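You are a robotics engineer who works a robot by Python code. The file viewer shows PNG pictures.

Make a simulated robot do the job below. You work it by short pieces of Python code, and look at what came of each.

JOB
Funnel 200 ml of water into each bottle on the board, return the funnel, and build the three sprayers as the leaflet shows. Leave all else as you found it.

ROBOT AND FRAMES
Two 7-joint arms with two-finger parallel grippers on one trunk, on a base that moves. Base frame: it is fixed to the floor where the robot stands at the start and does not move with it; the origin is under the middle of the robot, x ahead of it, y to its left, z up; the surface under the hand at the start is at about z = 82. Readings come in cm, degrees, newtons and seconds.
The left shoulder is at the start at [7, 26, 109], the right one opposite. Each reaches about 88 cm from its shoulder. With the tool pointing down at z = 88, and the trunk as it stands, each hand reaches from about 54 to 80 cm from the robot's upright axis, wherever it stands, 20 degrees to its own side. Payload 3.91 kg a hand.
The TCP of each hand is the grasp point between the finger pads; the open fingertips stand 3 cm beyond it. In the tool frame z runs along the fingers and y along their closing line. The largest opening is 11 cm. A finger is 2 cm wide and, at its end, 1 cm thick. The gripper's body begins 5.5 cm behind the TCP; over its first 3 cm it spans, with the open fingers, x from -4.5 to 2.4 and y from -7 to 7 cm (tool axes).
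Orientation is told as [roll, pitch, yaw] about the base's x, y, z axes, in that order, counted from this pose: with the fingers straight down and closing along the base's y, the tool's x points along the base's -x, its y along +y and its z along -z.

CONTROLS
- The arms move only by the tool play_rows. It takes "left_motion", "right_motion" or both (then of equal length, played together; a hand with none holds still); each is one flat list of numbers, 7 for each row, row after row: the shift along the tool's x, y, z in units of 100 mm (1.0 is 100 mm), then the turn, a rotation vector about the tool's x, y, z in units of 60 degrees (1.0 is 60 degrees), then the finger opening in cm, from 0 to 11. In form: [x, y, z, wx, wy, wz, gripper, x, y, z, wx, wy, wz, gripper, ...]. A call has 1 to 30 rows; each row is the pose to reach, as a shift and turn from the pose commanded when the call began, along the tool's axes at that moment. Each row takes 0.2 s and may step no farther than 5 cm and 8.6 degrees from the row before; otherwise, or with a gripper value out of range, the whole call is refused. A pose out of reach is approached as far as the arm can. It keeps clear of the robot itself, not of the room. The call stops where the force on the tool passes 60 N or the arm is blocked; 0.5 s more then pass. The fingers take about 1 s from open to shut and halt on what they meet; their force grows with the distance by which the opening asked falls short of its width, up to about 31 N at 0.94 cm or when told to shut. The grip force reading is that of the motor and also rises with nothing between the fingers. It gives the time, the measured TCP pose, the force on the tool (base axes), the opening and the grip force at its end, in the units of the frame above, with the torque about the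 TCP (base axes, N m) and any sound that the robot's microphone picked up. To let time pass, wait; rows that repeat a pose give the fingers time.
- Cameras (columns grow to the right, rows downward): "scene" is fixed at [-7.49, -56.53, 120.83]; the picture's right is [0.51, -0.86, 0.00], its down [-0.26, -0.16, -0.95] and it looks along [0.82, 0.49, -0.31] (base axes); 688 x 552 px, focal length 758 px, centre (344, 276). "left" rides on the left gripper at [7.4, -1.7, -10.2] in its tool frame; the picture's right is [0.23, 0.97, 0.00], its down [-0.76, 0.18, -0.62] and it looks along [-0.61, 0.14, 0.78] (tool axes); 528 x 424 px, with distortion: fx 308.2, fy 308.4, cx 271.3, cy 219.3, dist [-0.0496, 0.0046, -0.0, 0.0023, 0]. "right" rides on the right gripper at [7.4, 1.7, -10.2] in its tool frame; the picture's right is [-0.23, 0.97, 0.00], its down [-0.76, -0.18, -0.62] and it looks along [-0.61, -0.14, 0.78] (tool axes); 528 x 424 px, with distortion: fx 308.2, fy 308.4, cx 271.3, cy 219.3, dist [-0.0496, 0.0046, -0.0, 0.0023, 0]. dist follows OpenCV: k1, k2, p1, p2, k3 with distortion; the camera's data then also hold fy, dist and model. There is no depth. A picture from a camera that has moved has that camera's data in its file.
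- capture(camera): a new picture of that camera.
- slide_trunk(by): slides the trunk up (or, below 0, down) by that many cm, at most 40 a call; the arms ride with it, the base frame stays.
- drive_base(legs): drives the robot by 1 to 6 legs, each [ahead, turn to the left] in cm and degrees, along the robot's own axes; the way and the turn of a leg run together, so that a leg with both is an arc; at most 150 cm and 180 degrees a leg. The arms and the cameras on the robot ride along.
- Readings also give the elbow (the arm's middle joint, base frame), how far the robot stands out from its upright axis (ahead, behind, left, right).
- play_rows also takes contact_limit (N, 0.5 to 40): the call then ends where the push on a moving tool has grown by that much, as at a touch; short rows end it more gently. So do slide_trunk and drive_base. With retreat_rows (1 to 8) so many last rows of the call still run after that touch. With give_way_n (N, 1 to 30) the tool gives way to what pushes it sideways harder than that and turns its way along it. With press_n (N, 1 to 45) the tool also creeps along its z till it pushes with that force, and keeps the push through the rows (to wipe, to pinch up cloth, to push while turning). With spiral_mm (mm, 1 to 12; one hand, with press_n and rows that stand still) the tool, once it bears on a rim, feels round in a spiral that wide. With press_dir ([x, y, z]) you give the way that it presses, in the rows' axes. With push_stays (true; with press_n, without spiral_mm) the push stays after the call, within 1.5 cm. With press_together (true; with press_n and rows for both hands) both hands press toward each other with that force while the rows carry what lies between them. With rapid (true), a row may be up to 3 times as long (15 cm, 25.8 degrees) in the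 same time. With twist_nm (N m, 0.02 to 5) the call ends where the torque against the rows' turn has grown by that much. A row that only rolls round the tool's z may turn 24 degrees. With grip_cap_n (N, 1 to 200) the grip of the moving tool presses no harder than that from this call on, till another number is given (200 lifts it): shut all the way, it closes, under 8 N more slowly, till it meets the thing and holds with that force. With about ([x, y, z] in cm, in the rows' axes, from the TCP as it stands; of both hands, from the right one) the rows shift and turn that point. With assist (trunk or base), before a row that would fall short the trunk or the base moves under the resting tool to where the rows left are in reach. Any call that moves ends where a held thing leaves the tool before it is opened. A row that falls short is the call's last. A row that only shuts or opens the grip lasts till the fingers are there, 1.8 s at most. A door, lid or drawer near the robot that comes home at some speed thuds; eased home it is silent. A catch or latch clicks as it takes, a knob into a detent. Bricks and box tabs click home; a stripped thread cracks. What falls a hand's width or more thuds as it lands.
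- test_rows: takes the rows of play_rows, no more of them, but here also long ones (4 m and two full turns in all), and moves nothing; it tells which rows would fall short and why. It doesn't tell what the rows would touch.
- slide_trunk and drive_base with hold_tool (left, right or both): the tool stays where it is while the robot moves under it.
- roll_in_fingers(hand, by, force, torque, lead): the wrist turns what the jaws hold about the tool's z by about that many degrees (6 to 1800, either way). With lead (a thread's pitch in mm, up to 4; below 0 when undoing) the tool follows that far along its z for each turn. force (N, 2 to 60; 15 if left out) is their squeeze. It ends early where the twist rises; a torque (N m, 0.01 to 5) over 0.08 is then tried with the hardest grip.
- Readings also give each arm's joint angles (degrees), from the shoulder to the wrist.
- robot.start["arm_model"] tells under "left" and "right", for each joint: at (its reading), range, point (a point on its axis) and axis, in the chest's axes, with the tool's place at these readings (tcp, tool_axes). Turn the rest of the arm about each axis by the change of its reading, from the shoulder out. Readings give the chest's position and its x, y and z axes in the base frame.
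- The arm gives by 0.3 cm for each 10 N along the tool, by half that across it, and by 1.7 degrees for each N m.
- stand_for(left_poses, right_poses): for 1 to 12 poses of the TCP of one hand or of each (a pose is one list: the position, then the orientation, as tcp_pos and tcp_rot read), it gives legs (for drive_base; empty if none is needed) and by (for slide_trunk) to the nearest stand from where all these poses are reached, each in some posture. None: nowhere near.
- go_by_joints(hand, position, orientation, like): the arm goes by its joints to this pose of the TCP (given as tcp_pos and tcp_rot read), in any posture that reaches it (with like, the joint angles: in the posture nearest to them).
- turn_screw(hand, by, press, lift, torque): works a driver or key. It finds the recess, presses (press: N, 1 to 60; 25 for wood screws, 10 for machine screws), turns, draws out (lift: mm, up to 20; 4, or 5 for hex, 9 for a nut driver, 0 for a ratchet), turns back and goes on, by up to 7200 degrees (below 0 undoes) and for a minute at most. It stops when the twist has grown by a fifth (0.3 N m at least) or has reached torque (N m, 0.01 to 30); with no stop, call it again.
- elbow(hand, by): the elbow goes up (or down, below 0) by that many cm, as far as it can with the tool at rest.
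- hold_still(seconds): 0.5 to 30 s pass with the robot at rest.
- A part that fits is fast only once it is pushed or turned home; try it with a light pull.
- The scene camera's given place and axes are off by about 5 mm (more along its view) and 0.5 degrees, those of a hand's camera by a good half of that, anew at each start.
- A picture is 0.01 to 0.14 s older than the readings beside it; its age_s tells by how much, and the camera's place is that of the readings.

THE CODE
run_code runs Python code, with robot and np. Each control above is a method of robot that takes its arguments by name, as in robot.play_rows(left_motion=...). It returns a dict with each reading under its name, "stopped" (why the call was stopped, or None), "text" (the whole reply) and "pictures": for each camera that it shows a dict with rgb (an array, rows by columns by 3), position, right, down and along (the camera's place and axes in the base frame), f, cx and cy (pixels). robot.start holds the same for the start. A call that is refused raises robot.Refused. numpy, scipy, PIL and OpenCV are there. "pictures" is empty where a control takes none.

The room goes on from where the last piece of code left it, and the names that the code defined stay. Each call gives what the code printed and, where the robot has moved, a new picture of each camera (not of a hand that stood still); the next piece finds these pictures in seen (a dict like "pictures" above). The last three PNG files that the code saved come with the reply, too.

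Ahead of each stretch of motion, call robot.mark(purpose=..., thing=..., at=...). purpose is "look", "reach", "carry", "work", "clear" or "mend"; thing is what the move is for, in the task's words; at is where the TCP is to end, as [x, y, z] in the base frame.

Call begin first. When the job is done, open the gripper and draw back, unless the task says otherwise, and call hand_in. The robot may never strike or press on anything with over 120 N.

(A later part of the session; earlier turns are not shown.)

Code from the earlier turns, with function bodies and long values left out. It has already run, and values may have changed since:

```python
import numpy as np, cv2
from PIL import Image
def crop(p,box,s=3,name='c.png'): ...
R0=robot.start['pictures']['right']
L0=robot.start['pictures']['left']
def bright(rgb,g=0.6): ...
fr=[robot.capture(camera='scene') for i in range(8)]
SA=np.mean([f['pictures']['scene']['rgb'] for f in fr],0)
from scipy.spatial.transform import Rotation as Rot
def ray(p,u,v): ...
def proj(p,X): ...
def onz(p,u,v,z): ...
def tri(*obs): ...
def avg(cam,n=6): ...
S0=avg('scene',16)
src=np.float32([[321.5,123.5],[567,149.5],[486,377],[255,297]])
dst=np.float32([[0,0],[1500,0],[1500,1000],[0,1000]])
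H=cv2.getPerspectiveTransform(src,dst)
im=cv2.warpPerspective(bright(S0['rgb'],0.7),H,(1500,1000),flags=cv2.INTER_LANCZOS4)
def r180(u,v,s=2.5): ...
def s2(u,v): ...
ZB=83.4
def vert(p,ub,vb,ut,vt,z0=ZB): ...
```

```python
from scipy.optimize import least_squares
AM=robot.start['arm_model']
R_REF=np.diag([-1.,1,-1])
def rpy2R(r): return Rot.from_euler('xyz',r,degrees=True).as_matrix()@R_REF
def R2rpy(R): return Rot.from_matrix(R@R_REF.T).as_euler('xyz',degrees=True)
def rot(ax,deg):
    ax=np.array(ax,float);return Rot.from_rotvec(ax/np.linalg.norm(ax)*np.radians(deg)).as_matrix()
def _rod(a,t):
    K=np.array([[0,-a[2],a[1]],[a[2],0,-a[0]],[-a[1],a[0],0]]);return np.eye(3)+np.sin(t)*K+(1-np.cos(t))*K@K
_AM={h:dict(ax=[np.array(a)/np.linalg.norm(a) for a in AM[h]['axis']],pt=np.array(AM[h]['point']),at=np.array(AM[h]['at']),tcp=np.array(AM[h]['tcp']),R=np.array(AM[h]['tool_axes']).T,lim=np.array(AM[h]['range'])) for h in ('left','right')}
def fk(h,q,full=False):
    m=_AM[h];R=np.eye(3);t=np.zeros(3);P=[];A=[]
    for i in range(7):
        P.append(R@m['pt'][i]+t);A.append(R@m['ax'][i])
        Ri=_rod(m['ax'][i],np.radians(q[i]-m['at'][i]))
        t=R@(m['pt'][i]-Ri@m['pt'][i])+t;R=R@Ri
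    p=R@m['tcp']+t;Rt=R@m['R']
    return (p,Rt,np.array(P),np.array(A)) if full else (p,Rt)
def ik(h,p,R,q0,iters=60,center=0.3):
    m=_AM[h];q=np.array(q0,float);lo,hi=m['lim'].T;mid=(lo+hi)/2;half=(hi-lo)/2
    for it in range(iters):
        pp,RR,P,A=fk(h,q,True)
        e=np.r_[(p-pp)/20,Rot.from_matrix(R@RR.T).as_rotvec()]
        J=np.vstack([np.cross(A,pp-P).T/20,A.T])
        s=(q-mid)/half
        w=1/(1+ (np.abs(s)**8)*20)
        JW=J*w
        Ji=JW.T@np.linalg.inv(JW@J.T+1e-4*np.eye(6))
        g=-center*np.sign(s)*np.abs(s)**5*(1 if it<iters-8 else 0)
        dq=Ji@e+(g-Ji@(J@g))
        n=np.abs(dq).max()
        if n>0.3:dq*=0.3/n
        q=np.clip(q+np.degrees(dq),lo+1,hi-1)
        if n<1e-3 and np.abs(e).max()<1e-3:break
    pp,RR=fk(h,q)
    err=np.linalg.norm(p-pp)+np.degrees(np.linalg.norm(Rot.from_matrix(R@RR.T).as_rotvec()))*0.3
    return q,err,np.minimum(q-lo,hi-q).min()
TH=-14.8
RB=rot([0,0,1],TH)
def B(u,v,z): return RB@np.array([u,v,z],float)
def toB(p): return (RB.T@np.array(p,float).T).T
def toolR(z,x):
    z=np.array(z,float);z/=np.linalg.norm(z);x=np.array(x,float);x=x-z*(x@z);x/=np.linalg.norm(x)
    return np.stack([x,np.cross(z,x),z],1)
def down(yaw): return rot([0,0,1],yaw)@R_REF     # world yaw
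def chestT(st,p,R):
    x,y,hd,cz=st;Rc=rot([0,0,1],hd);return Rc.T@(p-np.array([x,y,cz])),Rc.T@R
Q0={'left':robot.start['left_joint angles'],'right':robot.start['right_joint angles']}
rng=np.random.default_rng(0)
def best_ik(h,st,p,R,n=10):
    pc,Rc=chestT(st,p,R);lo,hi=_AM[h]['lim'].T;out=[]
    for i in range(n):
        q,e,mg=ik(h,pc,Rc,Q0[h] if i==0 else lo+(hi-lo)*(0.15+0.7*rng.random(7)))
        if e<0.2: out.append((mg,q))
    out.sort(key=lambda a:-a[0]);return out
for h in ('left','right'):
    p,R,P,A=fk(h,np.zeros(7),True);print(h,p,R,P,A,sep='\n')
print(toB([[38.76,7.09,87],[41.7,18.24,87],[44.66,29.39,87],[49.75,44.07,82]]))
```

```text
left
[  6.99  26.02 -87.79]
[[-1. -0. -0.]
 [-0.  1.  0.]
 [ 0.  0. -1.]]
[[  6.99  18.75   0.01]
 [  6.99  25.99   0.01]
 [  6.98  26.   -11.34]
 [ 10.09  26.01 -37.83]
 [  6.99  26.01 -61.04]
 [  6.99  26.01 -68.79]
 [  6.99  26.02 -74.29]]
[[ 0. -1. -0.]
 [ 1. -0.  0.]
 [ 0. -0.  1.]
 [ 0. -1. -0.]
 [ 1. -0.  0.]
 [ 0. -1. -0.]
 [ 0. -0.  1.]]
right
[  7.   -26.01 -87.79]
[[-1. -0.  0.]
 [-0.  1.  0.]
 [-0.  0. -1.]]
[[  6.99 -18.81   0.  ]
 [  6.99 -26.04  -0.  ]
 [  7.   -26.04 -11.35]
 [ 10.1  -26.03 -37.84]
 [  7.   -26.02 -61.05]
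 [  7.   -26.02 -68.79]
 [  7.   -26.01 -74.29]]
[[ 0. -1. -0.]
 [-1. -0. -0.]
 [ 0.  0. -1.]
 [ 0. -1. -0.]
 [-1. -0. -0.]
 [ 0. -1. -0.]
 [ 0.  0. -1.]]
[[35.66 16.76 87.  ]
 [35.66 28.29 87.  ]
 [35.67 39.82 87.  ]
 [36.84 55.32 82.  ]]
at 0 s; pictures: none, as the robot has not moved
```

```python
def RBm(R): return RB@R
def dn(yaw): return down(TH+yaw)   # yaw in board frame
def tb(z,x): return RB@toolR(z,x)
poses={'right':[('funnel',(36.9,55.3,91),dn(0)),('funR',(53.5,37.4,103),dn(0)),('funY',(46.8,19.1,107),dn(0)),('funG',(44.7,-2.8,105),dn(0)),
 ('holeY',(35.7,16.7,100),dn(0)),('holeR',(35.7,39.8,97),dn(0)),('holeR90',(35.7,39.8,103),dn(-90)),('holeR-90',(35.7,39.8,103),dn(90)),('holeY90',(35.7,16.7,107),dn(-90)),
 ('headG',(56.2,-16,91),dn(0)),('shY',(39.3,4.9,87),dn(45)),('shR',(63.4,-7,87),dn(0)),('tube',(63.3,42,118),dn(0)),
 ('nozG',(34.1,-15,88),tb([0,.5,-.86],[0,-1,0])),('nozR',(34.1,1,88),tb([0,.5,-.86],[0,-1,0])),
 ('nozG2',(34.1,-15,88),tb([0,.5,-.86],[0,1,0])),
 ('insR',(35.7,47,103),tb([0,-.7,-.7],[0,-1,0])),('insR2',(35.7,47,103),tb([0,-.7,-.7],[0,1,0])),('insY',(35.7,24,106),tb([0,-.7,-.7],[0,-1,0]))],
 'left':[('funnel',(36.9,55.3,91),dn(0)),('wb',(74,45,96),tb([.7,-.7,0],[0,0,1])),('wb_b',(74,45,96),tb([.7,-.7,0],[0,0,-1])),('wb_c',(74,45,96),tb([.9,-.4,0],[0,0,1])),
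 ('pourR',(53.5,54,102),tb([1,0,0],[0,-1,0.2])),('pourY',(46.8,36,106),tb([1,0,0],[0,-1,0.1])),('pourG',(44.7,14,106),tb([1,0,0],[0,-1,0])),
 ('tube',(63.3,42,118),dn(0)),('holeR',(35.7,39.8,97),dn(0)),('holeY',(35.7,16.7,100),dn(0)),
 ('holdR',(35.7,39.8,92),tb([1,0,0],[0,0,1])),('insR',(35.7,47,103),tb([0,-.7,-.7],[0,1,0])),('insY',(35.7,24,106),tb([0,-.7,-.7],[0,1,0]))]}
import time
def evalst(sts):
    for h in poses:
        for n,p,R in poses[h]:
            s=''
            for st in sts:
                o=best_ik(h,st,B(*p),R,5)
                s+='%6s'%('%.0f'%o[0][0] if o else '-')
            print('%6s %10s'%(h,n),s)
t=time.time()
b=B(-12,20,0);b2=B(-5,20,0);b3=B(-20,20,0)
evalst([(0,0,0,109),(0,0,0,90),(0,0,0,125),(0,0,TH,109),(b[0],b[1],TH,109),(b[0],b[1],TH,95),(b[0],b[1],TH,125),(b2[0],b2[1],TH,109),(b3[0],b3[1],TH,109)])
print(time.time()-t)
```

```text
right     funnel      -     -     -     -     -     -     -     -     -
 right       funR      -     -     -     -     -     -     -     -     -
 right       funY      7     6     8     -     8     -     -     6     -
 right       funG     14     -    19    11    10     -     -     -     7
 right      holeY     14    11    10     -     8     7     7    16     7
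 right      holeR      -     -     -     -     -     -     -     -     -
 right    holeR90      -     -     -     -     -     -     -     -     -
 right   holeR-90      -     -     -     -     -     -     -     -     -
 right    holeY90     15     4    12     -    19    15    20    21    15
 right      headG      -     6     5     -    10     -    13     -     -
 right        shY      -     4     -    12     -     -    17    18    15
 right        shR      9     7     -     -    14     -     -    10     -
 right       tube      -     -     -     -     -     -     -     -     -
 right       nozG      -     -     2     -    20    22    27    14    20
 right       nozR      -     2     9     9    24    24    29     9    26
 right      nozG2      -     -     2     -    20    21    30    19    22
 right       insR      -     -     -     -     -     -     -     -     -
 right      insR2      -     -     -     -     -     -     -     -     -
 right       insY      -     -     -     -     -     -     -     -     -
  left     funnel     13    10    15    25     9     4    14    11    11
  left         wb      -    24     -    53    29    38     -    64     -
  left       wb_b      -    23     -    53    27    36     -    57     -
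  left       wb_c     55    59    21    66    54    57    21    63     -
  left      pourR     18    20    31     9     4     5    34    12    29
  left      pourY      2     4    13     -    12     9    23     -    29
  left      pourG      1     -    12     -     3     5     6     -    19
  left       tube      -     -     -     -     -     -     -     -     -
  left      holeR     12     -    14     9     -     9     -     -     -
  left      holeY      -     -     3     7     -     5    10     -     -
  left      holdR      -     -    22     -     -     -     4     -     -
  left       insR     20    11    19    30    25    20    30    18    24
  left       insY     13    26     6     9     -     -    29    16    31
53.71286225318909
at 0 s; pictures: none, as the robot has not moved
```

```python
def Rx(a):
    c,s=np.cos(a),np.sin(a);o=np.ones_like(a);z=0*a
    return np.stack([np.stack([o,z,z],-1),np.stack([z,c,-s],-1),np.stack([z,s,c],-1)],-2)
def Ry(a):
    c,s=np.cos(a),np.sin(a);o=np.ones_like(a);z=0*a
    return np.stack([np.stack([c,z,s],-1),np.stack([z,o,z],-1),np.stack([-s,z,c],-1)],-2)
MIR=np.diag([1.,-1,1])
LIM=np.array(AM['left']['range'])
J5=np.radians(np.arange(-84,84.01,0.5))
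def aik(h,p,R,q5=J5):
    # all postures (chest frame); returns q (n,7), margin
    if h=='right': p=MIR@p;R=MIR@R@MIR
    S=np.array([7,26.01,0]);W=p-19.0*R[:,2]-S;d=np.linalg.norm(W)
    E=np.array([3.1,0,-37.83]);F=np.stack([-3.1+0*q5,7.75*np.sin(q5),-23.21-7.75*np.cos(q5)],-1)
    # Ry(-q4)F: x=cFx - sFz ; z= sFx + cFz
    a=E[0]*F[:,0]+E[2]*F[:,2];b=-E[0]*F[:,2]+E[2]*F[:,0];c=(d*d-E@E-(F*F).sum(1))/2
    r=np.hypot(a,b);ok=np.abs(c)<=r
    if not ok.any(): return np.zeros((0,7)),np.zeros(0)
    q5=q5[ok];F=F[ok];q4=np.arctan2(b,a)[ok]+np.arccos((c/r)[ok])
    R4=Ry(-q4);w=E+np.einsum('nij,nj->ni',R4,F);R45=R4@Rx(q5);ax=R45[:,:,1]
    e1=w/d;ca=(ax*e1).sum(1);e2=ax-ca[:,None]*e1;sa=np.linalg.norm(e2,axis=1);e2/=sa[:,None];e3=np.cross(e1,e2)
    f1=W/d;z=R[:,2];cz=z@f1;f2=z-cz*f1;sz=np.linalg.norm(f2);f2=f2/sz;f3=np.cross(f1,f2)
    k=-ca*cz/(sa*sz);ok=np.abs(k)<=1
    out=[]
    if not ok.any(): return np.zeros((0,7)),np.zeros(0)
    for sg in (1,-1):
        ph=sg*np.arccos(k[ok]);g2=np.cos(ph)[:,None]*f2+np.sin(ph)[:,None]*f3;g3=np.cross(f1,g2)
        Rs=np.stack([np.tile(f1,(len(ph),1)),g2,g3],-1)@np.stack([e1[ok],e2[ok],e3[ok]],-2)
        M=np.swapaxes(Rs@R45[ok],1,2)@(R@R_REF)  # = Ry(-q6)Rz(q7)
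        q6=-np.arctan2(M[:,0,2],M[:,2,2]);q7=np.arctan2(M[:,1,0],M[:,1,1])
        # Rs=Ry(-q1)Rx(q2)Rz(q3)
        q2=np.arcsin(np.clip(-Rs[:,1,2],-1,1));q1=-np.arctan2(Rs[:,0,2],Rs[:,2,2]);q3=np.arctan2(Rs[:,1,0],Rs[:,1,1])
        wr=lambda a:(a+np.pi)%(2*np.pi)-np.pi
        for (a1,a2,a3) in ((q1,q2,q3),(wr(q1+np.pi),wr(np.pi-q2),wr(q3+np.pi))):
            out.append(np.degrees(np.stack([a1,a2,a3,q4[ok],q5[ok],q6,q7],1)))
    q=np.vstack(out);mg=np.minimum(q-LIM[:,0],LIM[:,1]-q).min(1)
    return q[mg>0],mg[mg>0]
for h in ('left','right'):
    p,R=fk(h,Q0[h]);q,mg=aik(h,p,R);i=np.argmin(np.abs(q-Q0[h]).sum(1));print(q[i],Q0[h],len(q),q[mg.argmax()])
def best_ik(h,st,p,R):
    q,mg=aik(h,*chestT(st,p,R))
    return (mg.max(),q[mg.argmax()]) if len(q) else None
def evalst(sts,poses):
    for h in poses:
        for n,p,R in poses[h]:
            s=''
            for st in sts:
                o=best_ik(h,st,B(*p),R)
                s+='%6s'%('%.0f'%o[0] if o else '-')
            print('%6s %10s'%(h,n),s)
def ST(u,v,hd,z): b=B(u,v,0);return (b[0],b[1],TH+hd,z)
evalst([(0,0,0,109),(0,0,0,90),(0,0,0,125),ST(0,0,0,109),ST(-12,20,0,109),ST(-12,20,0,95),ST(-12,20,0,125),ST(-5,20,0,109),ST(-20,20,0,109),ST(-5,35,0,115),ST(0,0,30,115),ST(0,0,45,115)],poses)
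```

```text
[ -1.47 129.58   1.98 116.21 -70.    34.81 123.8 ] [-1.5, 129.6, 1.9, 116.2, -69.9, 34.8, 123.8] 284 [145.83   0.92 111.98 117.79  41.5   38.84 144.97]
[ 136.81   -5.63  -83.18  106.07  -74.5    44.51 -148.98] [136.8, -5.7, -83.2, 106.0, -74.5, 44.5, -149.0] 166 [ 146.07   -4.72  -94.8   107.97  -56.5    48.77 -144.32]
 right     funnel      -     -     -     -     -     -     -     -     -     -     -     -
 right       funR      -     -     -     -     -     -     -     -     -     9     -    10
 right       funY      8     6    11     -     9     1    10     6     -     5    25    23
 right       funG     17     5    19    13    15     -    15    10     7    12     7     -
 right      holeY     14    12    11     -    10     7     9    19     7     4    24     9
 right      holeR      -     -     -     -     -     -     -     -     -    15     -    15
 right    holeR90      -     -     -     -     -     -     -     -     -    17     -    14
 right   holeR-90      -     -     -     -     -     -     -     -     -    17     -    14
 right    holeY90     15     6    13     0    25    15    25    27    17    17    27    12
 right      headG      4    10     6    10    13     -    18    15     -    14     4     -
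 right        shY      -     5     8    13    24    23    25    23    22    20     0     -
 right        shR      9    13    15    18    17     -     -    14     -    14    12    15
 right       tube      -     -     -     -     -     -     -     -     -     -     -     -
 right       nozG      -     -     2     -    27    26    37    19    28    32     -     -
 right       nozR      -     2     9     9    24    26    34     9    35    21     -     -
 right      nozG2      -     -     2     -    27    26    32    19    28    27     -     -
 right       insR      -     -     -     -     -     -     -     -     -     -     -     -
 right      insR2      -     -     -     -     -     -     -     -     -     -     -     -
 right       insY      -     -     -     -     -     -     -     -     -     2     -     -
  left     funnel     16    11    21    28    16    11    22    11    16     -    20    19
  left         wb      -    24     -    53    29    38     -    64     -    49     -     -
  left       wb_b      -    24     -    53    29    38     -    64     -    49     -     -
  left       wb_c     55    59    23    67    55    57    24    63     -    48     -     -
  left      pourR     22    27    42    10    26    26    38    12    43    15    37    31
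  left      pourY      3    10    13     -    13    16    23     -    30     1    18    32
  left      pourG      2     8    12     -     5     6     8     -    20     -    16    10
  left       tube      -     -     -     -     -     -     -     -     -     -     -     -
  left      holeR     18    10    20     9     -     9     0     2    13    18    24    22
  left      holeY      6     8     6     7    12    11    10    18     8     -     2     4
  left      holdR      -     -    22     -     1     -     5     -    12    13    16    28
  left       insR     24    15    27    31    33    29    34    19    34    11    26    18
  left       insY     22    32    20     9    31    40    29    17    45    28    35    32
at 0 s; pictures: none, as the robot has not moved
```

```python
sts=[(0,0,0,135),(0,0,0,142),ST(0,0,0,140),ST(0,0,15,140),ST(0,0,30,140),ST(-5,20,0,130),ST(-5,20,0,140),ST(-10,20,0,140),ST(-5,30,0,140),ST(-10,30,0,135),ST(-8,10,15,140),ST(-8,20,15,140)]
evalst(sts,poses)
for h in poses:
  for n,p,R in poses[h]:
    o=best_ik(h,ST(-5,20,0,140),B(*p),R)
    if o: print(h,n,o[1].round())
```

```text
right     funnel      -     -     -     -     -     -     -     -     -     -     -     -
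 right       funR      -     -     -     -     -     -     -     -     1     -     -     6
 right       funY     10     8     -     9    23     7     4    11     4    10     8     5
 right       funG     18    14    10    16    12     6    11    17    22    21     -     8
 right      holeY     10    10     -    11    22    16    11     6     4     1    17    14
 right      holeR      -     -     -     -     -     -     -     -     3     2     -     6
 right    holeR90      -     -     -     -     -     -     -     -     7     7     -    10
 right   holeR-90      -     -     -     -     -     -     -     -     7     7     -    10
 right    holeY90     11    10     -    11    23    25    23    24    22    25    26    22
 right      headG     15    22    25    20    18    24    28    33    34    30    30    31
 right        shY     19    26    14    25    18    25    28    29    30    28    28    30
 right        shR     23    30    11    28    24    29     -     -     -     -    32    35
 right       tube      -     -     -     -     -     -     -     -     -     -     -     -
 right       nozG     18    31    35    28    23    36    48    46    46    41    41    48
 right       nozR     25    37    43    33    25    28    43    47    46    44    38    38
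 right      nozG2     18    30    35    27    22    29    24    25    17    18    31    24
 right       insR      -     -     -     -     -     -     -     -     -     -     -     -
 right      insR2      -     -     -     -     -     -     -     -     -     -     -     -
 right       insY      -     -     -     -     -     -     -     -     -     -     -     -
  left     funnel     28    32    36    31    28    21    30    30    18    17    30    28
  left         wb      -     -     -     -     -    18     -     -     -     -     -     -
  left       wb_b      -     -     -     -     -    18     -     -     -     -     -     -
  left       wb_c      -     -     -     -     -    48     -     -     -     -     -     -
  left      pourR     47    48    48    48    42    33    48    46    45    46    43    41
  left      pourY     27    39    27    36    46    18    33    37    26    25    45    33
  left      pourG     27    33    26    33    28     9    12    12     -     1    19     4
  left       tube      6    15    18    12     -     7    15    15    13    13     -     -
  left      holeR     24    26    25    26    26     -     1     9     5     3    24    15
  left      holeY      3     -     6     0     9    14    10     7     1     -     6     1
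  left      holdR     29    34    31    32    36     5    15    18    10     9    28    21
  left       insR     32    35    38    34    30    23    33    42    28    32    40    44
  left       insY     26    33    19    30    42    17    26    35    33    38    43    39
right funY [ 110.  -13. -143.   88.  -33.   21. -168.]
right funG [  89.   31. -107.  104.  -73.   -5.  161.]
right holeY [ 100.   -8. -136.  107.  -42.   -3. -161.]
right holeY90 [ 100.    0. -118.  112.  -60.   -0.  -71.]
right headG [  76.   25. -118.   48.  -56.   11.  120.]
right shY [  72.   17. -119.   90.  -56.  -18.  117.]
right nozG [ 53.  60. -99.  93. -36.   8.  26.]
right nozR [ 48.  46. -90. 101. -41. -11.  39.]
right nozG2 [  68.   58. -123.   94.  -22.   11. -148.]
left funnel [  74.   48. -117.  103.  -54.  -18.  141.]
left pourR [ -0.  25. -19.  96.  20.  -5. 124.]
left pourY [  2.  16. -49. 111.  50. -15.  96.]
left pourG [ 11. -11. -70.  84.  72.  -9.  84.]
left tube [ 105.    6. -132.   48.  -69.   38.  133.]
left holeR [ 68.  31. -94. 113. -83. -23. 171.]
left holeY [  95.  -13. -127.   97.  -52.    0. -162.]
left holdR [  -4.   23.  -68.   90.   69.    3. -157.]
left insR [ 47.  64. -68. 111. -51.  13.  38.]
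left insY [ 52.  34. -68. 118. -58. -14.  64.]
at 0 s; pictures: none, as the robot has not moved
```

```python
Ra=avg('right',12);La=avg('left',12)
crop(bright(Ra['rgb'],0.55),(120,0,528,70),3.3,'a.png')
crop(bright(La['rgb'],0.55),(0,0,300,170),4.5,'b.png')
for z in (5,15,25,35,60):
    P=[onz(Ra,*r180(*a),z) for a in [(662,1059),(710,1042),(770,1035),(830,1043),(870,1059)]]
    print(z,np.round([p[:2] for p in P],1).tolist(),np.round([np.hypot(*p[:2]) for p in P],1))
print('leg foot',toB(onz(La,*r180(678,955),0)))
for z in (0,15,25,35): print(z,toB(onz(La,*r180(728,842),z)),toB(onz(La,*r180(1150,1050),z)),toB(onz(Ra,*r180(308,995),z)))
print('wall foot',toB(onz(La,*r180(620,522),0)),toB(onz(La,*r180(340,400),0)))
print('wb base right',toB(onz(S0,222,274,82)))
o,d=ray(S0,187.5,100)
for t in (118,120,122,124,126): print(t,toB(o+t*d), 50.5*t/758/np.hypot(1,(344-190)/758)**2)
```

```text
5 [[27.9, 4.2], [28.2, -2.1], [27.2, -9.6], [24.5, -16.7], [21.7, -20.9]] [28.2 28.3 28.8 29.6 30.1]
15 [[27.5, 4.5], [27.8, -1.2], [26.9, -8.1], [24.5, -14.5], [21.9, -18.4]] [27.9 27.9 28.1 28.4 28.6]
25 [[27.1, 4.8], [27.4, -0.3], [26.6, -6.6], [24.4, -12.4], [22.1, -15.9]] [27.6 27.4 27.4 27.3 27.2]
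35 [[26.8, 5.2], [27.1, 0.5], [26.3, -5.0], [24.3, -10.2], [22.2, -13.4]] [27.3 27.1 26.7 26.4 25.9]
60 [[25.9, 6.0], [26.1, 2.7], [25.5, -1.2], [24.2, -4.9], [22.7, -7.1]] [26.6 26.2 25.6 24.6 23.8]
leg foot [30.51 59.49  0.  ]
0 [46.53 59.61  0.  ] [47.52  2.11  0.  ] [31.56 58.79  0.  ]
15 [42.21 59.18 15.  ] [43.07  9.31 15.  ] [30.23 53.14 15.  ]
25 [39.33 58.89 25.  ] [40.1  14.11 25.  ] [29.35 49.37 25.  ]
35 [36.45 58.61 35.  ] [37.13 18.91 35.  ] [28.46 45.61 35.  ]
wall foot [ 89.16 100.55   0.  ] [ 89.88 169.07  -0.  ]
wb base right [77.49 44.83 82.  ]
118 [ 71.1   42.16 111.17] 7.549846225847429
120 [ 72.18  43.84 111.01] 7.677809721200775
122 [ 73.26  45.51 110.85] 7.805773216554121
124 [ 74.34  47.18 110.68] 7.933736711907467
126 [ 75.43  48.86 110.52] 8.061700207260813
at 0 s; pictures: a.png, b.png
```

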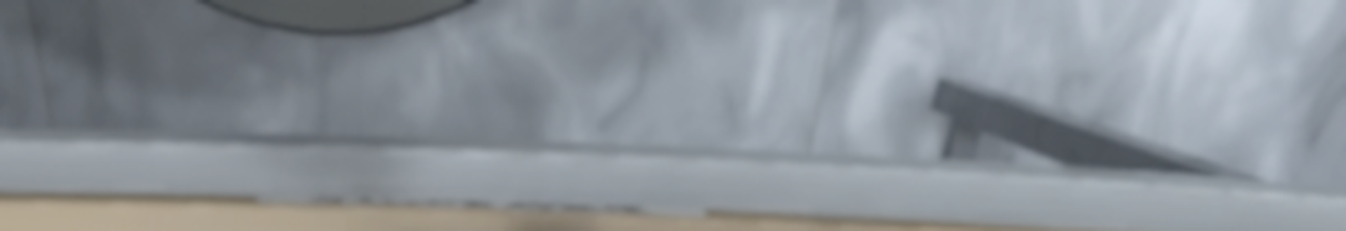

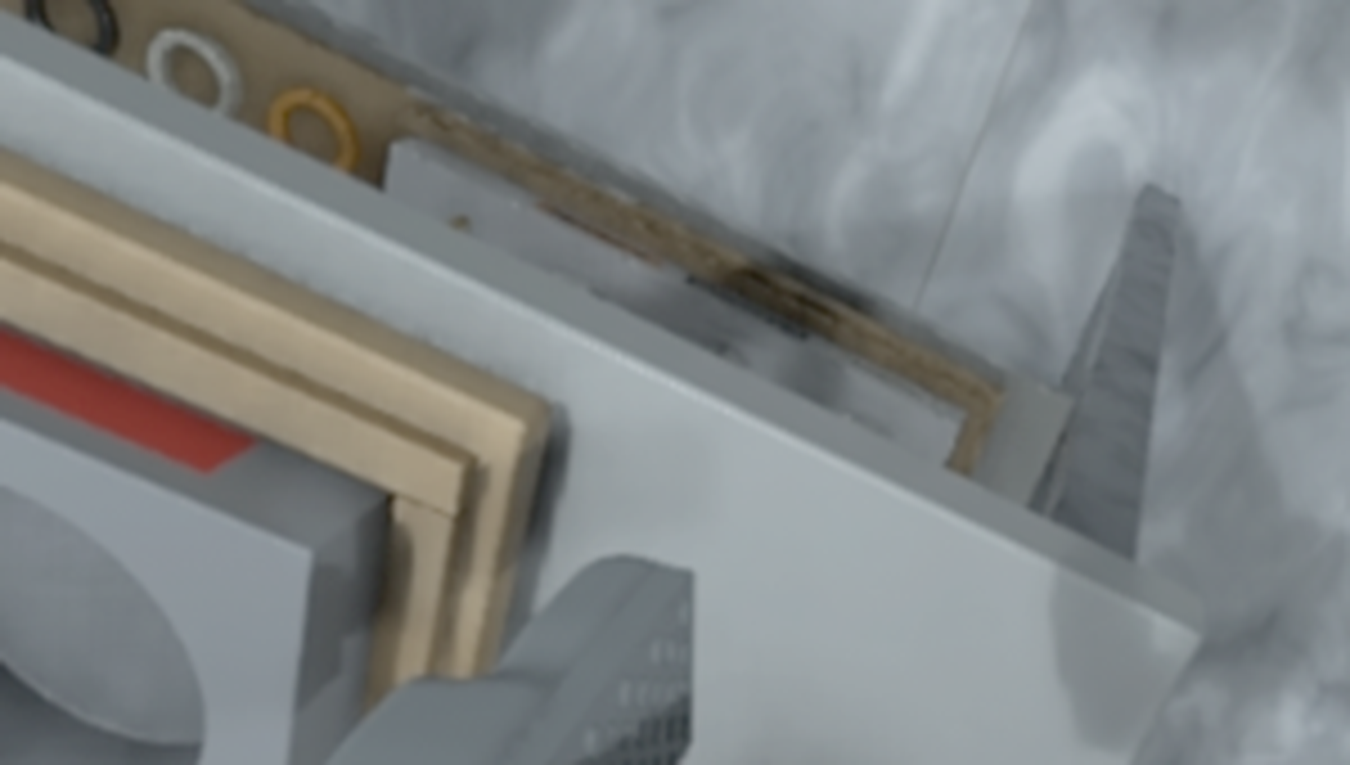

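```python
def azel(az,el,roll=0):
    # tool pointing at board azimuth az, el degrees below the horizontal, camera side up; roll about tool z
    z=[np.cos(np.radians(el))*np.cos(np.radians(az)),np.cos(np.radians(el))*np.sin(np.radians(az)),-np.sin(np.radians(el))]
    x=[np.sin(np.radians(el))*np.cos(np.radians(az)),np.sin(np.radians(el))*np.sin(np.radians(az)),np.cos(np.radians(el))]
    return tb(z,x)@rot([0,0,1],roll)
J5c=np.radians(np.arange(-84,84.01,2))
tasks=[('R funnel','right',(36.9,55.3,90),[azel(a,30) for a in (40,55)]),
('R funR','right',(53.5,37.4,101),[azel(a,30) for a in (30,50)]),
('R funY','right',(46.8,19.1,105),[azel(a,30) for a in (30,50)]),
('R funG','right',(44.7,-2.8,103),[azel(a,30) for a in (20,40)]),
('L wb','left',(74,47,95),[azel(a,10) for a in (-35,)]),
('L pourR','left',(53.5,54,100),[azel(a,10,80) for a in (0,-20)]),
('L pourY','left',(46.8,35,106),[azel(a,10,85) for a in (0,-20)]),
('L pourG','left',(44.7,13,105),[azel(a,10,90) for a in (0,-20)]),
('R holeR','right',(35.7,39.8,101),[dn(90),dn(-90)]),
('R holeY','right',(35.7,16.7,105),[dn(90),dn(-90)]),
('R headG','right',(56.2,-16,91),[dn(0),dn(180)]),
('R shR','right',(63.4,-7,87),[dn(60),dn(-120)]),
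('R nozG','right',(34.1,-14,87),[azel(a,40) for a in (-40,0,40)]),
('R insR','right',(35.7,46,101),[tb([.6,-.5,-.6],[0,-1,0]),tb([.6,-.5,-.6],[0,1,0]),tb([.3,-.5,-.8],[0,1,0]),tb([.3,-.5,-.8],[0,-1,0])]),
('R insY','right',(35.7,23,105),[tb([.6,-.5,-.6],[0,-1,0]),tb([.6,-.5,-.6],[0,1,0]),tb([.3,-.5,-.8],[0,1,0]),tb([.3,-.5,-.8],[0,-1,0])]),
('L nozG','left',(34.1,-14,87),[azel(a,40) for a in (-90,-60)]),
('L tube','left',(63.3,27,116),[azel(a,45) for a in (-40,-10)]),
('R tube','right',(63.3,42,116),[azel(a,45) for a in (10,40)]),
]
HD=np.arange(-60,71,10)
def show(u,v,czs=(120,130,140)):
    print('base',u,v,' '*1,''.join('%4d'%h for h in HD))
    for n,h,p,Rs in tasks:
        s=''
        for hd in HD:
            m=-1
            for cz in czs:
                for R in Rs:
                    q,mg=aik(h,*chestT(ST(u,v,hd,cz),B(*p),R),J5c)
                    if len(q): m=max(m,mg.max())
            s+='%4s'%('%.0f'%m if m>=0 else '.')
        print('%13s'%n,s)
for u,v in [(0,0),(-2,20),(-2,30),(-2,38)]: show(u,v)
```

```text
base 0 0    -60 -50 -40 -30 -20 -10   0  10  20  30  40  50  60  70
     R funnel    .   .   .   .   .   .   .   .   .   .  11  24  35  40
       R funR    .   .   .   .   .   .   .   7  20  33  45  47  39  28
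       R funY    .   .   .   .   7  16  25  35  31  24  17  13   7   2
       R funG    2  10  19  28  37  29  24  17  11   6   3   1   2   4
         L wb   17  23  30  48  66  62  51  31   .   .   .   .   .   .
      L pourR   25  30  33  36  41  46  48  49  48  43  38  28  15   .
      L pourY   11  15  18  23  22  24  27  32  39  45  41  33  24  13
      L pourG    8   9   8  10  13  18  23  29  34  39  31  22  14   6
      R holeR    .   .   .   .   .   .   .   .   .   .   8  21  25  24
      R holeY    .   .   .   .   .   .   .   9  18  24  21  12   4   .
      R headG    .   .   .   .   8  23  27  28  30  31  34  34  31  32
        R shR    .   .   .   .   .   3  18  26  30  32  34  40  48  47
       R nozG   21  30  38  40  39  36  32  27  21  18  18  18  12   7
       R insR    .   .   .   .   .   .   .   .   .   .   .   .   0   4
       R insY    .   .   .   .   .   .   .   .   .   .   2  12  16  14
       L nozG   26  30  35  38  40  40  34  26  19  12   5   .   .   .
       L tube   16  23  22  23  28  35  43  48  45  28  12   .   .   .
       R tube    .   .   .   .   .   .   .   .   .  17  31  32  26  22
base -2 20    -60 -50 -40 -30 -20 -10   0  10  20  30  40  50  60  70
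     R funnel    .   .   .   .   .   .   1  10  19  29  32  29  21  19
       R funR    .   .   .   .   4  15  27  39  45  37  30  24  18  15
       R funY    .   3  12  23  34  37  30  22  14   8   4   2   2   4
       R funG   15  27  39  47  38  30  23  18  14  13  14  17  11   6
         L wb   28  34  48  59  62  64  65  50  29   .   .   .   .   .
      L pourR   18  22  28  34  39  42  47  47  44  39  32  22  11   .
      L pourY    8  10   9  10  13  19  25  32  38  38  29  20  10   1
      L pourG   12  12  17  22  27  26  25  21  16  10   5   .   .   .
      R holeR    .   .   .   .   .   .   .   4  14  24  25  23  15   7
      R holeY    .   .   .   .   9  18  22  19  10   2   .   .   .   .
      R headG    .   .   .   7  19  29  29  30  34  38  38  49  46  40
        R shR    .   .   .   .   .  19  27  34  34  36  42  54  43  48
       R nozG   31  44  49  47  44  44  41  40  40  27  19  14  13  16
       R insR    .   .   .   .   .   .   .   .   .   .   .   9  12  12
       R insY    .   .   .   .   .   .   .   1   8  12  11   7   3   .
       L nozG   45  50  43  35  24  14   3   .   .   .   .   .   .   .
       L tube    8   9  13  20  28  38  46  36  21   5   .   .   .   .
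       R tube    .   .   .   .   .   .   6  22  34  36  32  27  18  13
base -2 30    -60 -50 -40 -30 -20 -10   0  10  20  30  40  50  60  70
     R funnel    .   .   .   .   3   9  16  25  30  34  24  18  18  14
       R funR    .   .   .   6  18  30  40  43  35  28  22  17  14  13
       R funY    3  13  24  36  43  34  26  18  12   8   6   6   9   9
       R funG   22  34  47  52  43  36  30  26  24  22  18  14  12   9
         L wb   34  37  54  56  60  62  59  42  23   .   .   .   .   .
      L pourR   15  20  26  31  33  36  42  46  42  36  28  18   7   .
      L pourY    7   7  10  15  21  23  29  36  33  25  17  10   2   .
      L pourG   17  20  19  18  18  16  13   6   1   .   .   .   .   .
      R holeR    .   .   .   .   .   .   8  18  24  24  16   7   0   .
      R holeY    .   .   3  13  22  25  18   9   1   .   .   .   .   .
      R headG    .   .   .  12  25  33  30  32  36  44  55  51  39  36
        R shR    .   .   .   .   .  24  25  37  35  40  48  61  50  39
       R nozG   37  47  53  53  47  45  48  49  34  22  18  19  22  26
       R insR    .   .   .   .   .   .   .   .   .   1  10  17  14  10
       R insY    .   .   .   .   .   .   5  11   8   7   .   .   .   .
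       L nozG   50  44  34  21   9   .   .   .   .   .   .   .   .   .
       L tube    6   9  16  24  34  42  37  23   8   .   .   .   .   .
       R tube    .   .   .   .   .   9  23  37  39  33  24  15   9   5
base -2 38    -60 -50 -40 -30 -20 -10   0  10  20  30  40  50  60  70
     R funnel    .   .   1   7  15  22  29  35  35  26  20  15  10   7
       R funR    .   .   5  17  29  41  45  37  30  24  19  16  15  17
       R funY    9  20  33  43  43  34  26  20  15  12  12  15  16  10
       R funG   25  39  52  52  51  43  38  34  34  24  21  18  14  11
         L wb   32  44  52  53  58  59  50  34  15   .   .   .   .   .
      L pourR   18  23  26  28  32  37  42  44  39  32  23  13   2   .
      L pourY    8  12  16  17  23  30  30  27  21  14   8   1   .   .
      L pourG   15  14  14  12  12  10   3   .   .   .   .   .   .   .
      R holeR    .   .   .   .   1  10  19  23  21  12   5   .   .   .
      R holeY    .   1  12  22  27  23  14   5   .   .   .   .   .   .
      R headG    .   .   .   .  20  27  34  32  36  47  57  43  38  23
        R shR    .   .   .   .   .  22  29  35  36  42  54  57  45  30
       R nozG   38  52  55  58  55  51  52  50  30  22  19  15  22  31
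       R insR    .   .   .   .   .   .   .   .   2   9  14  10  10   5
       R insY    .   6   2   .   2   7   8   7   3   .   .   .   .   .
       L nozG   47  36  22   8   .   .   .   .   .   .   .   .   .   .
       L tube    8  14  23  32  39  38  25  10   .   .   .   .   .   .
       R tube    .   .   .   .   6  21  35  42  35  25  17  10   6   4
at 0 s; pictures: none, as the robot has not moved
```

```python
def fkw(h,q,st):
    p,R,P,A=fk(h,q,True);Rc=rot([0,0,1],st[2]);t=np.array([st[0],st[1],st[3]])
    return Rc@p+t,Rc@R,P@Rc.T+t
def segd(a,b,c,d):
    t=np.linspace(0,1,15)[:,None];X=a+(b-a)*t;s=np.clip((X-c)@(d-c)/((d-c)@(d-c)),0,1)[:,None]
    return np.linalg.norm(X-(c+s*(d-c)),axis=1).min()
CAM=S0['position']
def vis(h,q,st,tg):
    p,R,P=fkw(h,q,st)
    return min(segd(P[1],P[3],CAM,tg)-7,segd(P[3],P[5],CAM,tg)-5.5,segd(P[5],p-6*R[:,2],CAM,tg)-5)
for (u,v) in [(0,0),(-2,12),(-2,22)]:
  print('base',u,v)
  for n,p in [('R',(53.5,37.4,101)),('Y',(46.8,19.1,105)),('G',(44.7,-2.8,103))]:
    res=[]
    for hd in range(-10,61,10):
      for cz in (120,130,140):
        st=ST(u,v,hd,cz)
        ml=max([ (best_ik('left',st,B(p[0],p[1]+16,p[2]+1),azel(a,10,85)) or (0,))[0] for a in (0,)])
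        if ml<12: continue
        for az in (30,50,70):
            q,mg=aik('right',*chestT(st,B(*p),azel(az,30)),J5c)
            for qq,m in zip(q,mg):
                if m>10:
                    vv=vis('right',qq,st,B(p[0],p[1],89));res.append((min(vv*3,m,ml),hd,cz,az,round(vv),round(m),round(ml),qq.round()))
    res.sort(key=lambda a:-a[0]);seen_=set()
    for r in res:
        if r[1] in seen_: continue
        seen_.add(r[1]);print(n,r[1:])
        if len(seen_)>3:break
```

```text
base 0 0
R (40, 140, 30, 8, 26, 36, array([  73.,    3., -111.,   77.,  -50.,  -71.,  -17.]))
R (30, 130, 30, 8, 25, 44, array([ 62.,   2., -83.,  83., -12., -81., -85.]))
R (50, 130, 50, 8, 36, 28, array([  85.,   29., -110.,  108.,  -40.,  -68.,  -34.]))
R (20, 130, 70, 8, 24, 46, array([  76.,    1., -101.,   76.,  -14.,  -27.,  -87.]))
Y (20, 140, 70, 11, 33, 34, array([  42.,   27.,  -74.,  111.,  -14.,  -42., -121.]))
Y (10, 140, 50, 11, 31, 27, array([  70.,    8., -116.,  105.,    8.,  -60.,  -91.]))
Y (30, 140, 70, 11, 25, 40, array([  69.,   35., -120.,  119.,   22.,  -47., -109.]))
Y (0, 140, 50, 11, 24, 21, array([  63.,    1., -106.,   97.,    0.,  -52.,  -99.]))
G (0, 140, 70, 8, 25, 25, array([  72.,   34., -122.,  114.,   10.,  -19., -115.]))
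G (10, 140, 70, 8, 23, 31, array([  68.,   46., -122.,  121.,   16.,  -23., -121.]))
G (-10, 140, 30, 8, 26, 20, array([  61.,   15., -121.,  115.,   38.,  -62., -123.]))
G (20, 140, 70, 8, 16, 30, array([  65.,   56., -128.,  128.,   28.,  -25., -128.]))
base -2 12
R (20, 140, 30, 8, 25, 47, array([  70.,    2., -113.,   84.,  -14.,  -69.,  -58.]))
R (30, 140, 30, 8, 26, 41, array([  78.,    6., -121.,   91.,  -44.,  -72.,  -15.]))
R (40, 140, 30, 8, 30, 32, array([  64.,   26., -117.,  102.,   32.,  -83.,  -92.]))
R (10, 130, 50, 8, 25, 34, array([  76.,    2., -103.,   88.,  -16.,  -46.,  -78.]))
Y (10, 140, 70, 10, 32, 28, array([  48.,   34.,  -79.,  112.,  -18.,  -28., -119.]))
Y (20, 140, 70, 9, 24, 36, array([  32.,   43.,  -61.,  120.,  -20.,  -33., -123.]))
Y (0, 140, 30, 12, 23, 22, array([  75.,    6., -124.,  110.,   10.,  -73.,  -79.]))
Y (30, 140, 70, 11, 17, 38, array([  69.,   53., -128.,  127.,   30.,  -35., -121.]))
G (-10, 140, 30, 8, 21, 20, array([   2.,    8.,  -15.,  118.,  -42.,  -49., -151.]))
G (0, 140, 30, 8, 19, 19, array([  -6.,    0.,    6.,  125.,  -54.,  -50., -153.]))
G (10, 140, 50, 6, 18, 18, array([  28.,   64.,  -77.,  126.,    8.,  -26., -128.]))
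G (20, 140, 70, 5, 21, 15, array([ -16.,   65.,  -18.,  123.,  -20.,   -4., -134.]))
base -2 22
R (10, 140, 30, 8, 26, 45, array([  73.,    4., -121.,   92.,   -2.,  -66.,  -65.]))
R (20, 140, 30, 8, 25, 46, array([  71.,   16., -122.,  101.,   12.,  -73.,  -77.]))
R (40, 140, 30, 8, 26, 28, array([  74.,   32., -121.,  116.,  -44.,  -89.,  -15.]))
R (0, 140, 50, 8, 25, 38, array([  69.,    2., -116.,   82.,    4.,  -35.,  -91.]))
Y (10, 140, 70, 9, 26, 31, array([  43.,   49.,  -74.,  118.,  -18.,  -19., -121.]))
Y (0, 140, 50, 10, 27, 26, array([  57.,   35.,  -99.,  117.,    2.,  -40., -114.]))
Y (-10, 140, 30, 7, 32, 20, array([  58.,   19., -104.,  112.,   14.,  -59., -113.]))
Y (20, 140, 70, 7, 19, 29, array([  17.,   56.,  -46.,  125.,  -22.,  -21., -125.]))
at 0 s; pictures: none, as the robot has not moved
```

```python
def post(h,st,p,R,n=12,mmin=3):
    q,mg=aik(h,*chestT(st,p,R))
    rows=[]
    for qq,m in zip(q,mg):
        if m>mmin and all(np.abs(qq-r[0]).max()>18 for r in rows): rows.append((qq,m))
    for qq,m in sorted(rows,key=lambda r:r[0][2])[:30]:
        print('  ',qq.round(),'m%.0f'%m,'elbow',toB(fkw(h,qq,st)[2][3]).round())
for cz in (109,118):
    st=(0,0,0,cz)
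    print(cz,'grasp');post('left',st,B(73,47.7,97),azel(-35,10,180))
    print('wayin');post('left',st,B(48,65,104),azel(-35,35,180))
print(toB(robot.start['left_tcp_pos']))
```

```text
109 grasp
   [  88.   25. -138.   27.   47.   33.  133.] m9 elbow [ 30.  50. 105.]
   [  89.   30. -124.   38.   30.   36.  115.] m23 elbow [ 29.  52. 107.]
   [  87.   33. -107.   43.   12.   38.   97.] m40 elbow [ 28.  53. 106.]
   [ 83.  33. -90.  44.  -6.  39.  81.] m42 elbow [ 27.  53. 105.]
   [ 80.  32. -73.  40. -25.  37.  64.] m38 elbow [ 28.  52. 104.]
   [ 79.  28. -57.  32. -42.  34.  46.] m30 elbow [ 29.  51. 104.]
   [ 83.  22. -52.  13. -54.  36.  30.] m11 elbow [ 32.  47. 107.]
   [ 75.  12.  61.  13. -54. -59. -37.] m11 elbow [ 32.  46. 101.]
   [ 75.   2.  78.  30. -44. -77. -51.] m25 elbow [ 34.  40. 100.]
   [ 77.  -3.  84.  40. -26. -85. -69.] m20 elbow [ 36.  37. 101.]
   [  82.   -6.   84.   43.   10.  -87. -103.] m17 elbow [ 37.  36. 104.]
   [ 79.  -6.  85.  44.  -8. -87. -86.] m17 elbow [ 36.  36. 102.]
   [  84.   -4.   85.   39.   29.  -84. -120.] m19 elbow [ 36.  37. 105.]
   [  88.    2.   92.   29.   46.  -76. -138.] m25 elbow [ 36.  41. 107.]
wayin
   [ 130.   63. -138.   72.  -26.   50.   79.] m9 elbow [  7.  63. 120.]
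   [ 121.   65. -120.   69.  -42.   47.   69.] m27 elbow [  8.  63. 117.]
   [ 112.   65. -101.   65.  -56.   43.   59.] m28 elbow [  9.  63. 115.]
   [103.  63. -83.  61. -69.  37.  51.] m15 elbow [ 10.  63. 114.]
   [ 95.  61. -65.  55. -80.  29.  43.] m4 elbow [ 12.  63. 112.]
   [-52. 141. -27.  57.  76.  32. 146.] m6 elbow [ 17.  57. 124.]
   [-47. 136. -15.  65.  58.  42. 133.] m11 elbow [ 14.  58. 125.]
   [-43. 131.  -5.  70.  40.  47. 121.] m16 elbow [ 11.  59. 125.]
   [-41. 127.   6.  72.  21.  50. 109.] m20 elbow [  9.  60. 124.]
   [-42. 123.  18.  74.   2.  51.  97.] m24 elbow [  8.  61. 123.]
   [-46. 119.  32.  73. -16.  51.  86.] m20 elbow [  7.  62. 121.]
   [-54. 116.  50.  71. -34.  48.  74.] m12 elbow [  7.  63. 119.]
   [-63. 115.  68.  67. -49.  45.  64.] m3 elbow [  8.  63. 117.]
118 grasp
   [  75.   25. -106.   27.   21.   45.   98.] m25 elbow [ 30.  49. 108.]
   [ 75.  27. -92.  31.   2.  45.  80.] m29 elbow [ 29.  50. 109.]
   [ 73.  26. -78.  29. -16.  45.  63.] m27 elbow [ 29.  49. 109.]
   [ 76.  20. -69.  12. -33.  50.  45.] m10 elbow [ 32.  46. 110.]
   [ 70.   9.  78.  12. -33. -66. -68.] m10 elbow [ 32.  44. 106.]
   [ 72.   1.  88.  29. -16. -78. -86.] m24 elbow [ 34.  40. 107.]
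   [  75.   -1.   90.   31.    2.  -79. -104.] m22 elbow [ 35.  39. 108.]
   [  78.    2.   94.   27.   21.  -76. -122.] m25 elbow [ 35.  40. 110.]
wayin
   [ 117.   66. -134.   73.  -18.   45.   77.] m13 elbow [  8.  64. 124.]
   [ 108.   67. -116.   72.  -33.   43.   68.] m31 elbow [  8.  64. 122.]
   [ 98.  68. -98.  69. -46.  40.  60.] m38 elbow [  8.  64. 120.]
   [ 88.  66. -79.  66. -58.  36.  52.] m26 elbow [  9.  64. 118.]
   [ 79.  64. -61.  62. -69.  29.  44.] m15 elbow [ 10.  63. 116.]
   [ 72.  60. -42.  56. -80.  20.  37.] m4 elbow [ 12.  63. 114.]
   [-62. 140. -24.  60.  74.  26. 136.] m4 elbow [ 19.  58. 129.]
   [-57. 134. -11.  67.  55.  37. 124.] m9 elbow [ 15.  60. 130.]
   [-53. 128.   1.  71.  36.  42. 111.] m13 elbow [ 13.  61. 129.]
   [-53. 123.  13.  73.  18.  45. 100.] m13 elbow [ 10.  62. 128.]
   [-56. 118.  28.  74.  -0.  46.  88.] m10 elbow [  9.  63. 127.]
   [-63. 114.  46.  73. -18.  45.  77.] m3 elbow [  8.  64. 124.]
[ 20.55  59.88 102.87]
at 0 s; pictures: none, as the robot has not moved
```

```python
from scipy.spatial.transform import Slerp
LAST=dict(robot.start);GRIP={'left':11.,'right':11.}
def upd(r):
    for k,v in r.items():
        if k!='pictures': LAST[k]=v
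    return r
def pose(h): return np.array(LAST[h+'_tcp_pos'],float),rpy2R(LAST[h+'_tcp_rot'])
def stand():
    c=LAST['chest position'];a=np.array(LAST['chest axes']);return (c[0],c[1],np.degrees(np.arctan2(a[0][1],a[0][0])),c[2])
def rep(r=None,hs=('left','right')):
    if r is not None:
        upd(r);print('t',r.get('clock'),'stopped:',r['stopped'])
        known=('clock','left_','right_','trunk travel','robot x','stands out','chest ')
        for l in r['text'].split('\n'):
            if l.strip() and not l.startswith(known): print('  >',l)
    for h in hs:
        p,R=pose(h);Rb=RB.T@R
        print(' ',h,'P',toB(p),'z',Rb[:,2].round(3),'x',Rb[:,0].round(3),'F',toB(LAST[h+'_contact_force']).round(1),'T',toB(LAST[h+'_ft_torque']),'w',LAST[h+'_width'],LAST[h+'_gripper_force'],'q',np.round(LAST[h+'_joint angles']))
    s=stand();print('  stand',toB([s[0],s[1],s[3]]),'hd %.1f'%(s[2]-TH))
def ang(Ra,Rb): return np.degrees(np.linalg.norm(Rot.from_matrix(Ra.T@Rb).as_rotvec()))
def dense(h,wps,start=None,blend=3.,v=3.5,w=7.):
    # wps: (p_board, R_world or None, grip or None[, speed factor]) -> dense samples and their cost in rows
    p0,R0=start if start is not None else pose(h)
    P=[p0];Rs=[R0];G=[GRIP[h]];sp=[1]
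    for wp in wps:
        P.append(B(*wp[0]) if wp[0] is not None else P[-1]);Rs.append(wp[1] if wp[1] is not None else Rs[-1]);G.append(wp[2] if len(wp)>2 and wp[2] is not None else G[-1]);sp.append(wp[3] if len(wp)>3 else 1)
    n=len(P)-1
    def at(i,t):
        return P[i]+(P[i+1]-P[i])*t,Rs[i]@Rot.from_rotvec(t*Rot.from_matrix(Rs[i].T@Rs[i+1]).as_rotvec()).as_matrix(),G[i]+(G[i+1]-G[i])*t
    def mix(a,b,t): return a[0]+(b[0]-a[0])*t,a[1]@Rot.from_rotvec(t*Rot.from_matrix(a[1].T@b[1]).as_rotvec()).as_matrix(),a[2]+(b[2]-a[2])*t
    L=[max(np.linalg.norm(P[i+1]-P[i]),1e-6) for i in range(n)]
    bl=[0]+[min(blend,0.45*L[i-1],0.45*L[i]) for i in range(1,n)]+[0]
    S=[];F=[]
    for i in range(n):
        t0=bl[i]/L[i];t1=1-bl[i+1]/L[i]
        for t in np.linspace(t0,t1,40): S.append(at(i,t));F.append(sp[i+1])
        if i<n-1:
            a=at(i,t1);b=at(i,1);c=at(i+1,bl[i+1]/L[i+1])
            for t in np.linspace(0,1,14)[1:-1]: S.append(mix(mix(a,b,t),mix(b,c,t),t));F.append(sp[i+1]+(sp[i+2]-sp[i+1])*t)
    c=[0]
    for a,b,f in zip(S[:-1],S[1:],F[1:]): c.append(c[-1]+max(np.linalg.norm(b[0]-a[0])/(v*f),ang(a[1],b[1])/w,abs(b[2]-a[2])/2.2,1e-6))
    return S,np.array(c),mix
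def path(h,wps,n=None,ramp=2.,**k):
    S,c,mix=dense(h,wps,**k)
    N=int(np.ceil(c[-1]+ramp)) if n is None else n
    N=max(N,1);r=min(ramp,N/2.)
    tt=np.linspace(0,N,N*20+1);vel=np.minimum(1,np.minimum(tt,N-tt)/max(r,1e-6));s=np.r_[0,np.cumsum((vel[1:]+vel[:-1])/2)];s=s/s[-1]*c[-1]
    out=[]
    for x in s[20::20]:
        i=min(max(np.searchsorted(c,x),1),len(c)-1);out.append(mix(S[i-1],S[i],np.clip((x-c[i-1])/(c[i]-c[i-1]),0,1)))
    return out
def torows(poses,ref):
    p0,R0=ref;o=[]
    for p,R,g in poses: o+=list(R0.T@(p-p0)/10)+list(np.degrees(Rot.from_matrix(R0.T@R).as_rotvec())/60)+[float(np.clip(g,0,11))]
    return [float(x) for x in o]
def _args(left,right):
    d={h:list(p) for h,p in (('left',left),('right',right)) if p}
    n=max(len(p) for p in d.values())
    for h in d: d[h]+= [d[h][-1]]*(n-len(d[h]))
    return d,n
def test(left=None,right=None):
    d,n=_args(left,right);idx=np.unique(np.linspace(0,n-1,min(n,30)).round().astype(int))
    r=robot.test_rows(**{h+'_motion':torows([d[h][i] for i in idx],pose(h)) for h in d});print('test(%d rows):'%n,r['text']);return r
PIC={}
def play(left=None,right=None,quiet=False,**kw):
    d,n=_args(left,right);ref={h:pose(h) for h in d};m=int(np.ceil(n/30));sz=int(np.ceil(n/m))
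    for i in range(0,n,sz):
        r=robot.play_rows(**{h+'_motion':torows(d[h][i:i+sz],ref[h]) for h in d},**kw);upd(r)
        for h in d: ref[h]=d[h][i:i+sz][-1][:2];GRIP[h]=d[h][i:i+sz][-1][2]
        PIC.update(r.get('pictures',{}))
        if r['stopped']: break
    if not quiet: rep(r,tuple(d))
    return r
def mark(purpose,thing,at): robot.mark(purpose=purpose,thing=thing,at=[float(x) for x in B(*at)])
def nearq(h,p,R,like,st=None):
    q,mg=aik(h,*chestT(st or stand(),B(*p),R));i=np.argmin(((q-like)**2).sum(1));return q[i],mg[i]
def jpath(h,q1,q0=None,st=None,n=9):
    q0=np.array(LAST[h+'_joint angles'] if q0 is None else q0)
    for t in np.linspace(0,1,n):
        p,R,P=fkw(h,q0+(q1-q0)*t,st or stand());print('  tcp',toB(p).round(),'z',(RB.T@R)[:,2].round(1),'wrist',toB(P[5]).round(),'elbow',toB(P[3]).round())
def goj(h,p,R,like):
    r=robot.go_by_joints(hand=h,position=[float(x) for x in B(*p)],orientation=[float(x) for x in R2rpy(R)],like=[float(x) for x in like]);rep(r,(h,));return r
R1=azel(-35,35,180);p1=(48,65,104)
q1,m=nearq('left',p1,R1,[112,65,-101,65,-56,43,59]);print(q1,m);jpath('left',q1)
```

```text
[ 112.     64.7  -101.49   65.37  -56.5    42.75   59.52] 27.5
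  tcp [ 21.  60. 103.] z [ 0.  0. -1.] wrist [ 21.  60. 122.] elbow [ -4.  56. 133.]
  tcp [ 19.  64. 102.] z [ 0.2 -0.1 -1. ] wrist [ 16.  66. 121.] elbow [ -9.  58. 128.]
  tcp [ 19.  66. 100.] z [ 0.4 -0.2 -0.9] wrist [ 12.  71. 117.] elbow [-12.  60. 123.]
  tcp [21. 68. 97.] z [ 0.5 -0.3 -0.8] wrist [ 12.  74. 112.] elbow [-13.  62. 117.]
  tcp [25. 68. 95.] z [ 0.6 -0.4 -0.7] wrist [ 14.  76. 108.] elbow [-10.  63. 112.]
  tcp [31. 68. 94.] z [ 0.6 -0.5 -0.6] wrist [ 19.  76. 105.] elbow [ -6.  64. 109.]
  tcp [37. 66. 95.] z [ 0.6 -0.5 -0.6] wrist [ 25.  76. 106.] elbow [ -1.  65. 109.]
  tcp [43. 65. 98.] z [ 0.7 -0.5 -0.6] wrist [ 31.  75. 109.] elbow [  5.  65. 111.]
  tcp [ 48.  65. 104.] z [ 0.7 -0.5 -0.6] wrist [ 35.  74. 115.] elbow [  9.  63. 115.]
at 0 s; pictures: none, as the robot has not moved
```

```python
R1=azel(-35,35,180);p1=(47,65,108)
q1,m=nearq('left',p1,R1,[112,65,-101,65,-56,43,59]);print(q1,m)
mark('reach','water bottle',p1)
goj('left',p1,R1,q1)
L1=avg('left',6)
def big(p,name,s=2.5,g=0.6,r=0): Image.fromarray(bright(p['rgb'],g)).rotate(r,expand=True).resize((int(p['rgb'].shape[1 if r%180==0 else 0]*s),int(p['rgb'].shape[0 if r%180==0 else 1]*s)),Image.LANCZOS).save(name)
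big(L1,'a.png',r=180)
```

```text
[ 117.97   63.75 -102.52   63.51  -62.5    44.     58.21] 21.499999999999993
t 4.4 stopped: None
  left P [ 46.96  65.24 108.03] z [ 0.67 -0.47 -0.57] x [-0.47  0.33 -0.82] F [-0.1 -1.1 -0.1] T [-0.01  0.03  0.02] w 11.01 0.2 q [ 118.   63. -102.   62.  -64.   44.   57.]
  stand [  0.03   0.01 108.89] hd 14.8
at 4 s; pictures: scene, left, a.png
```

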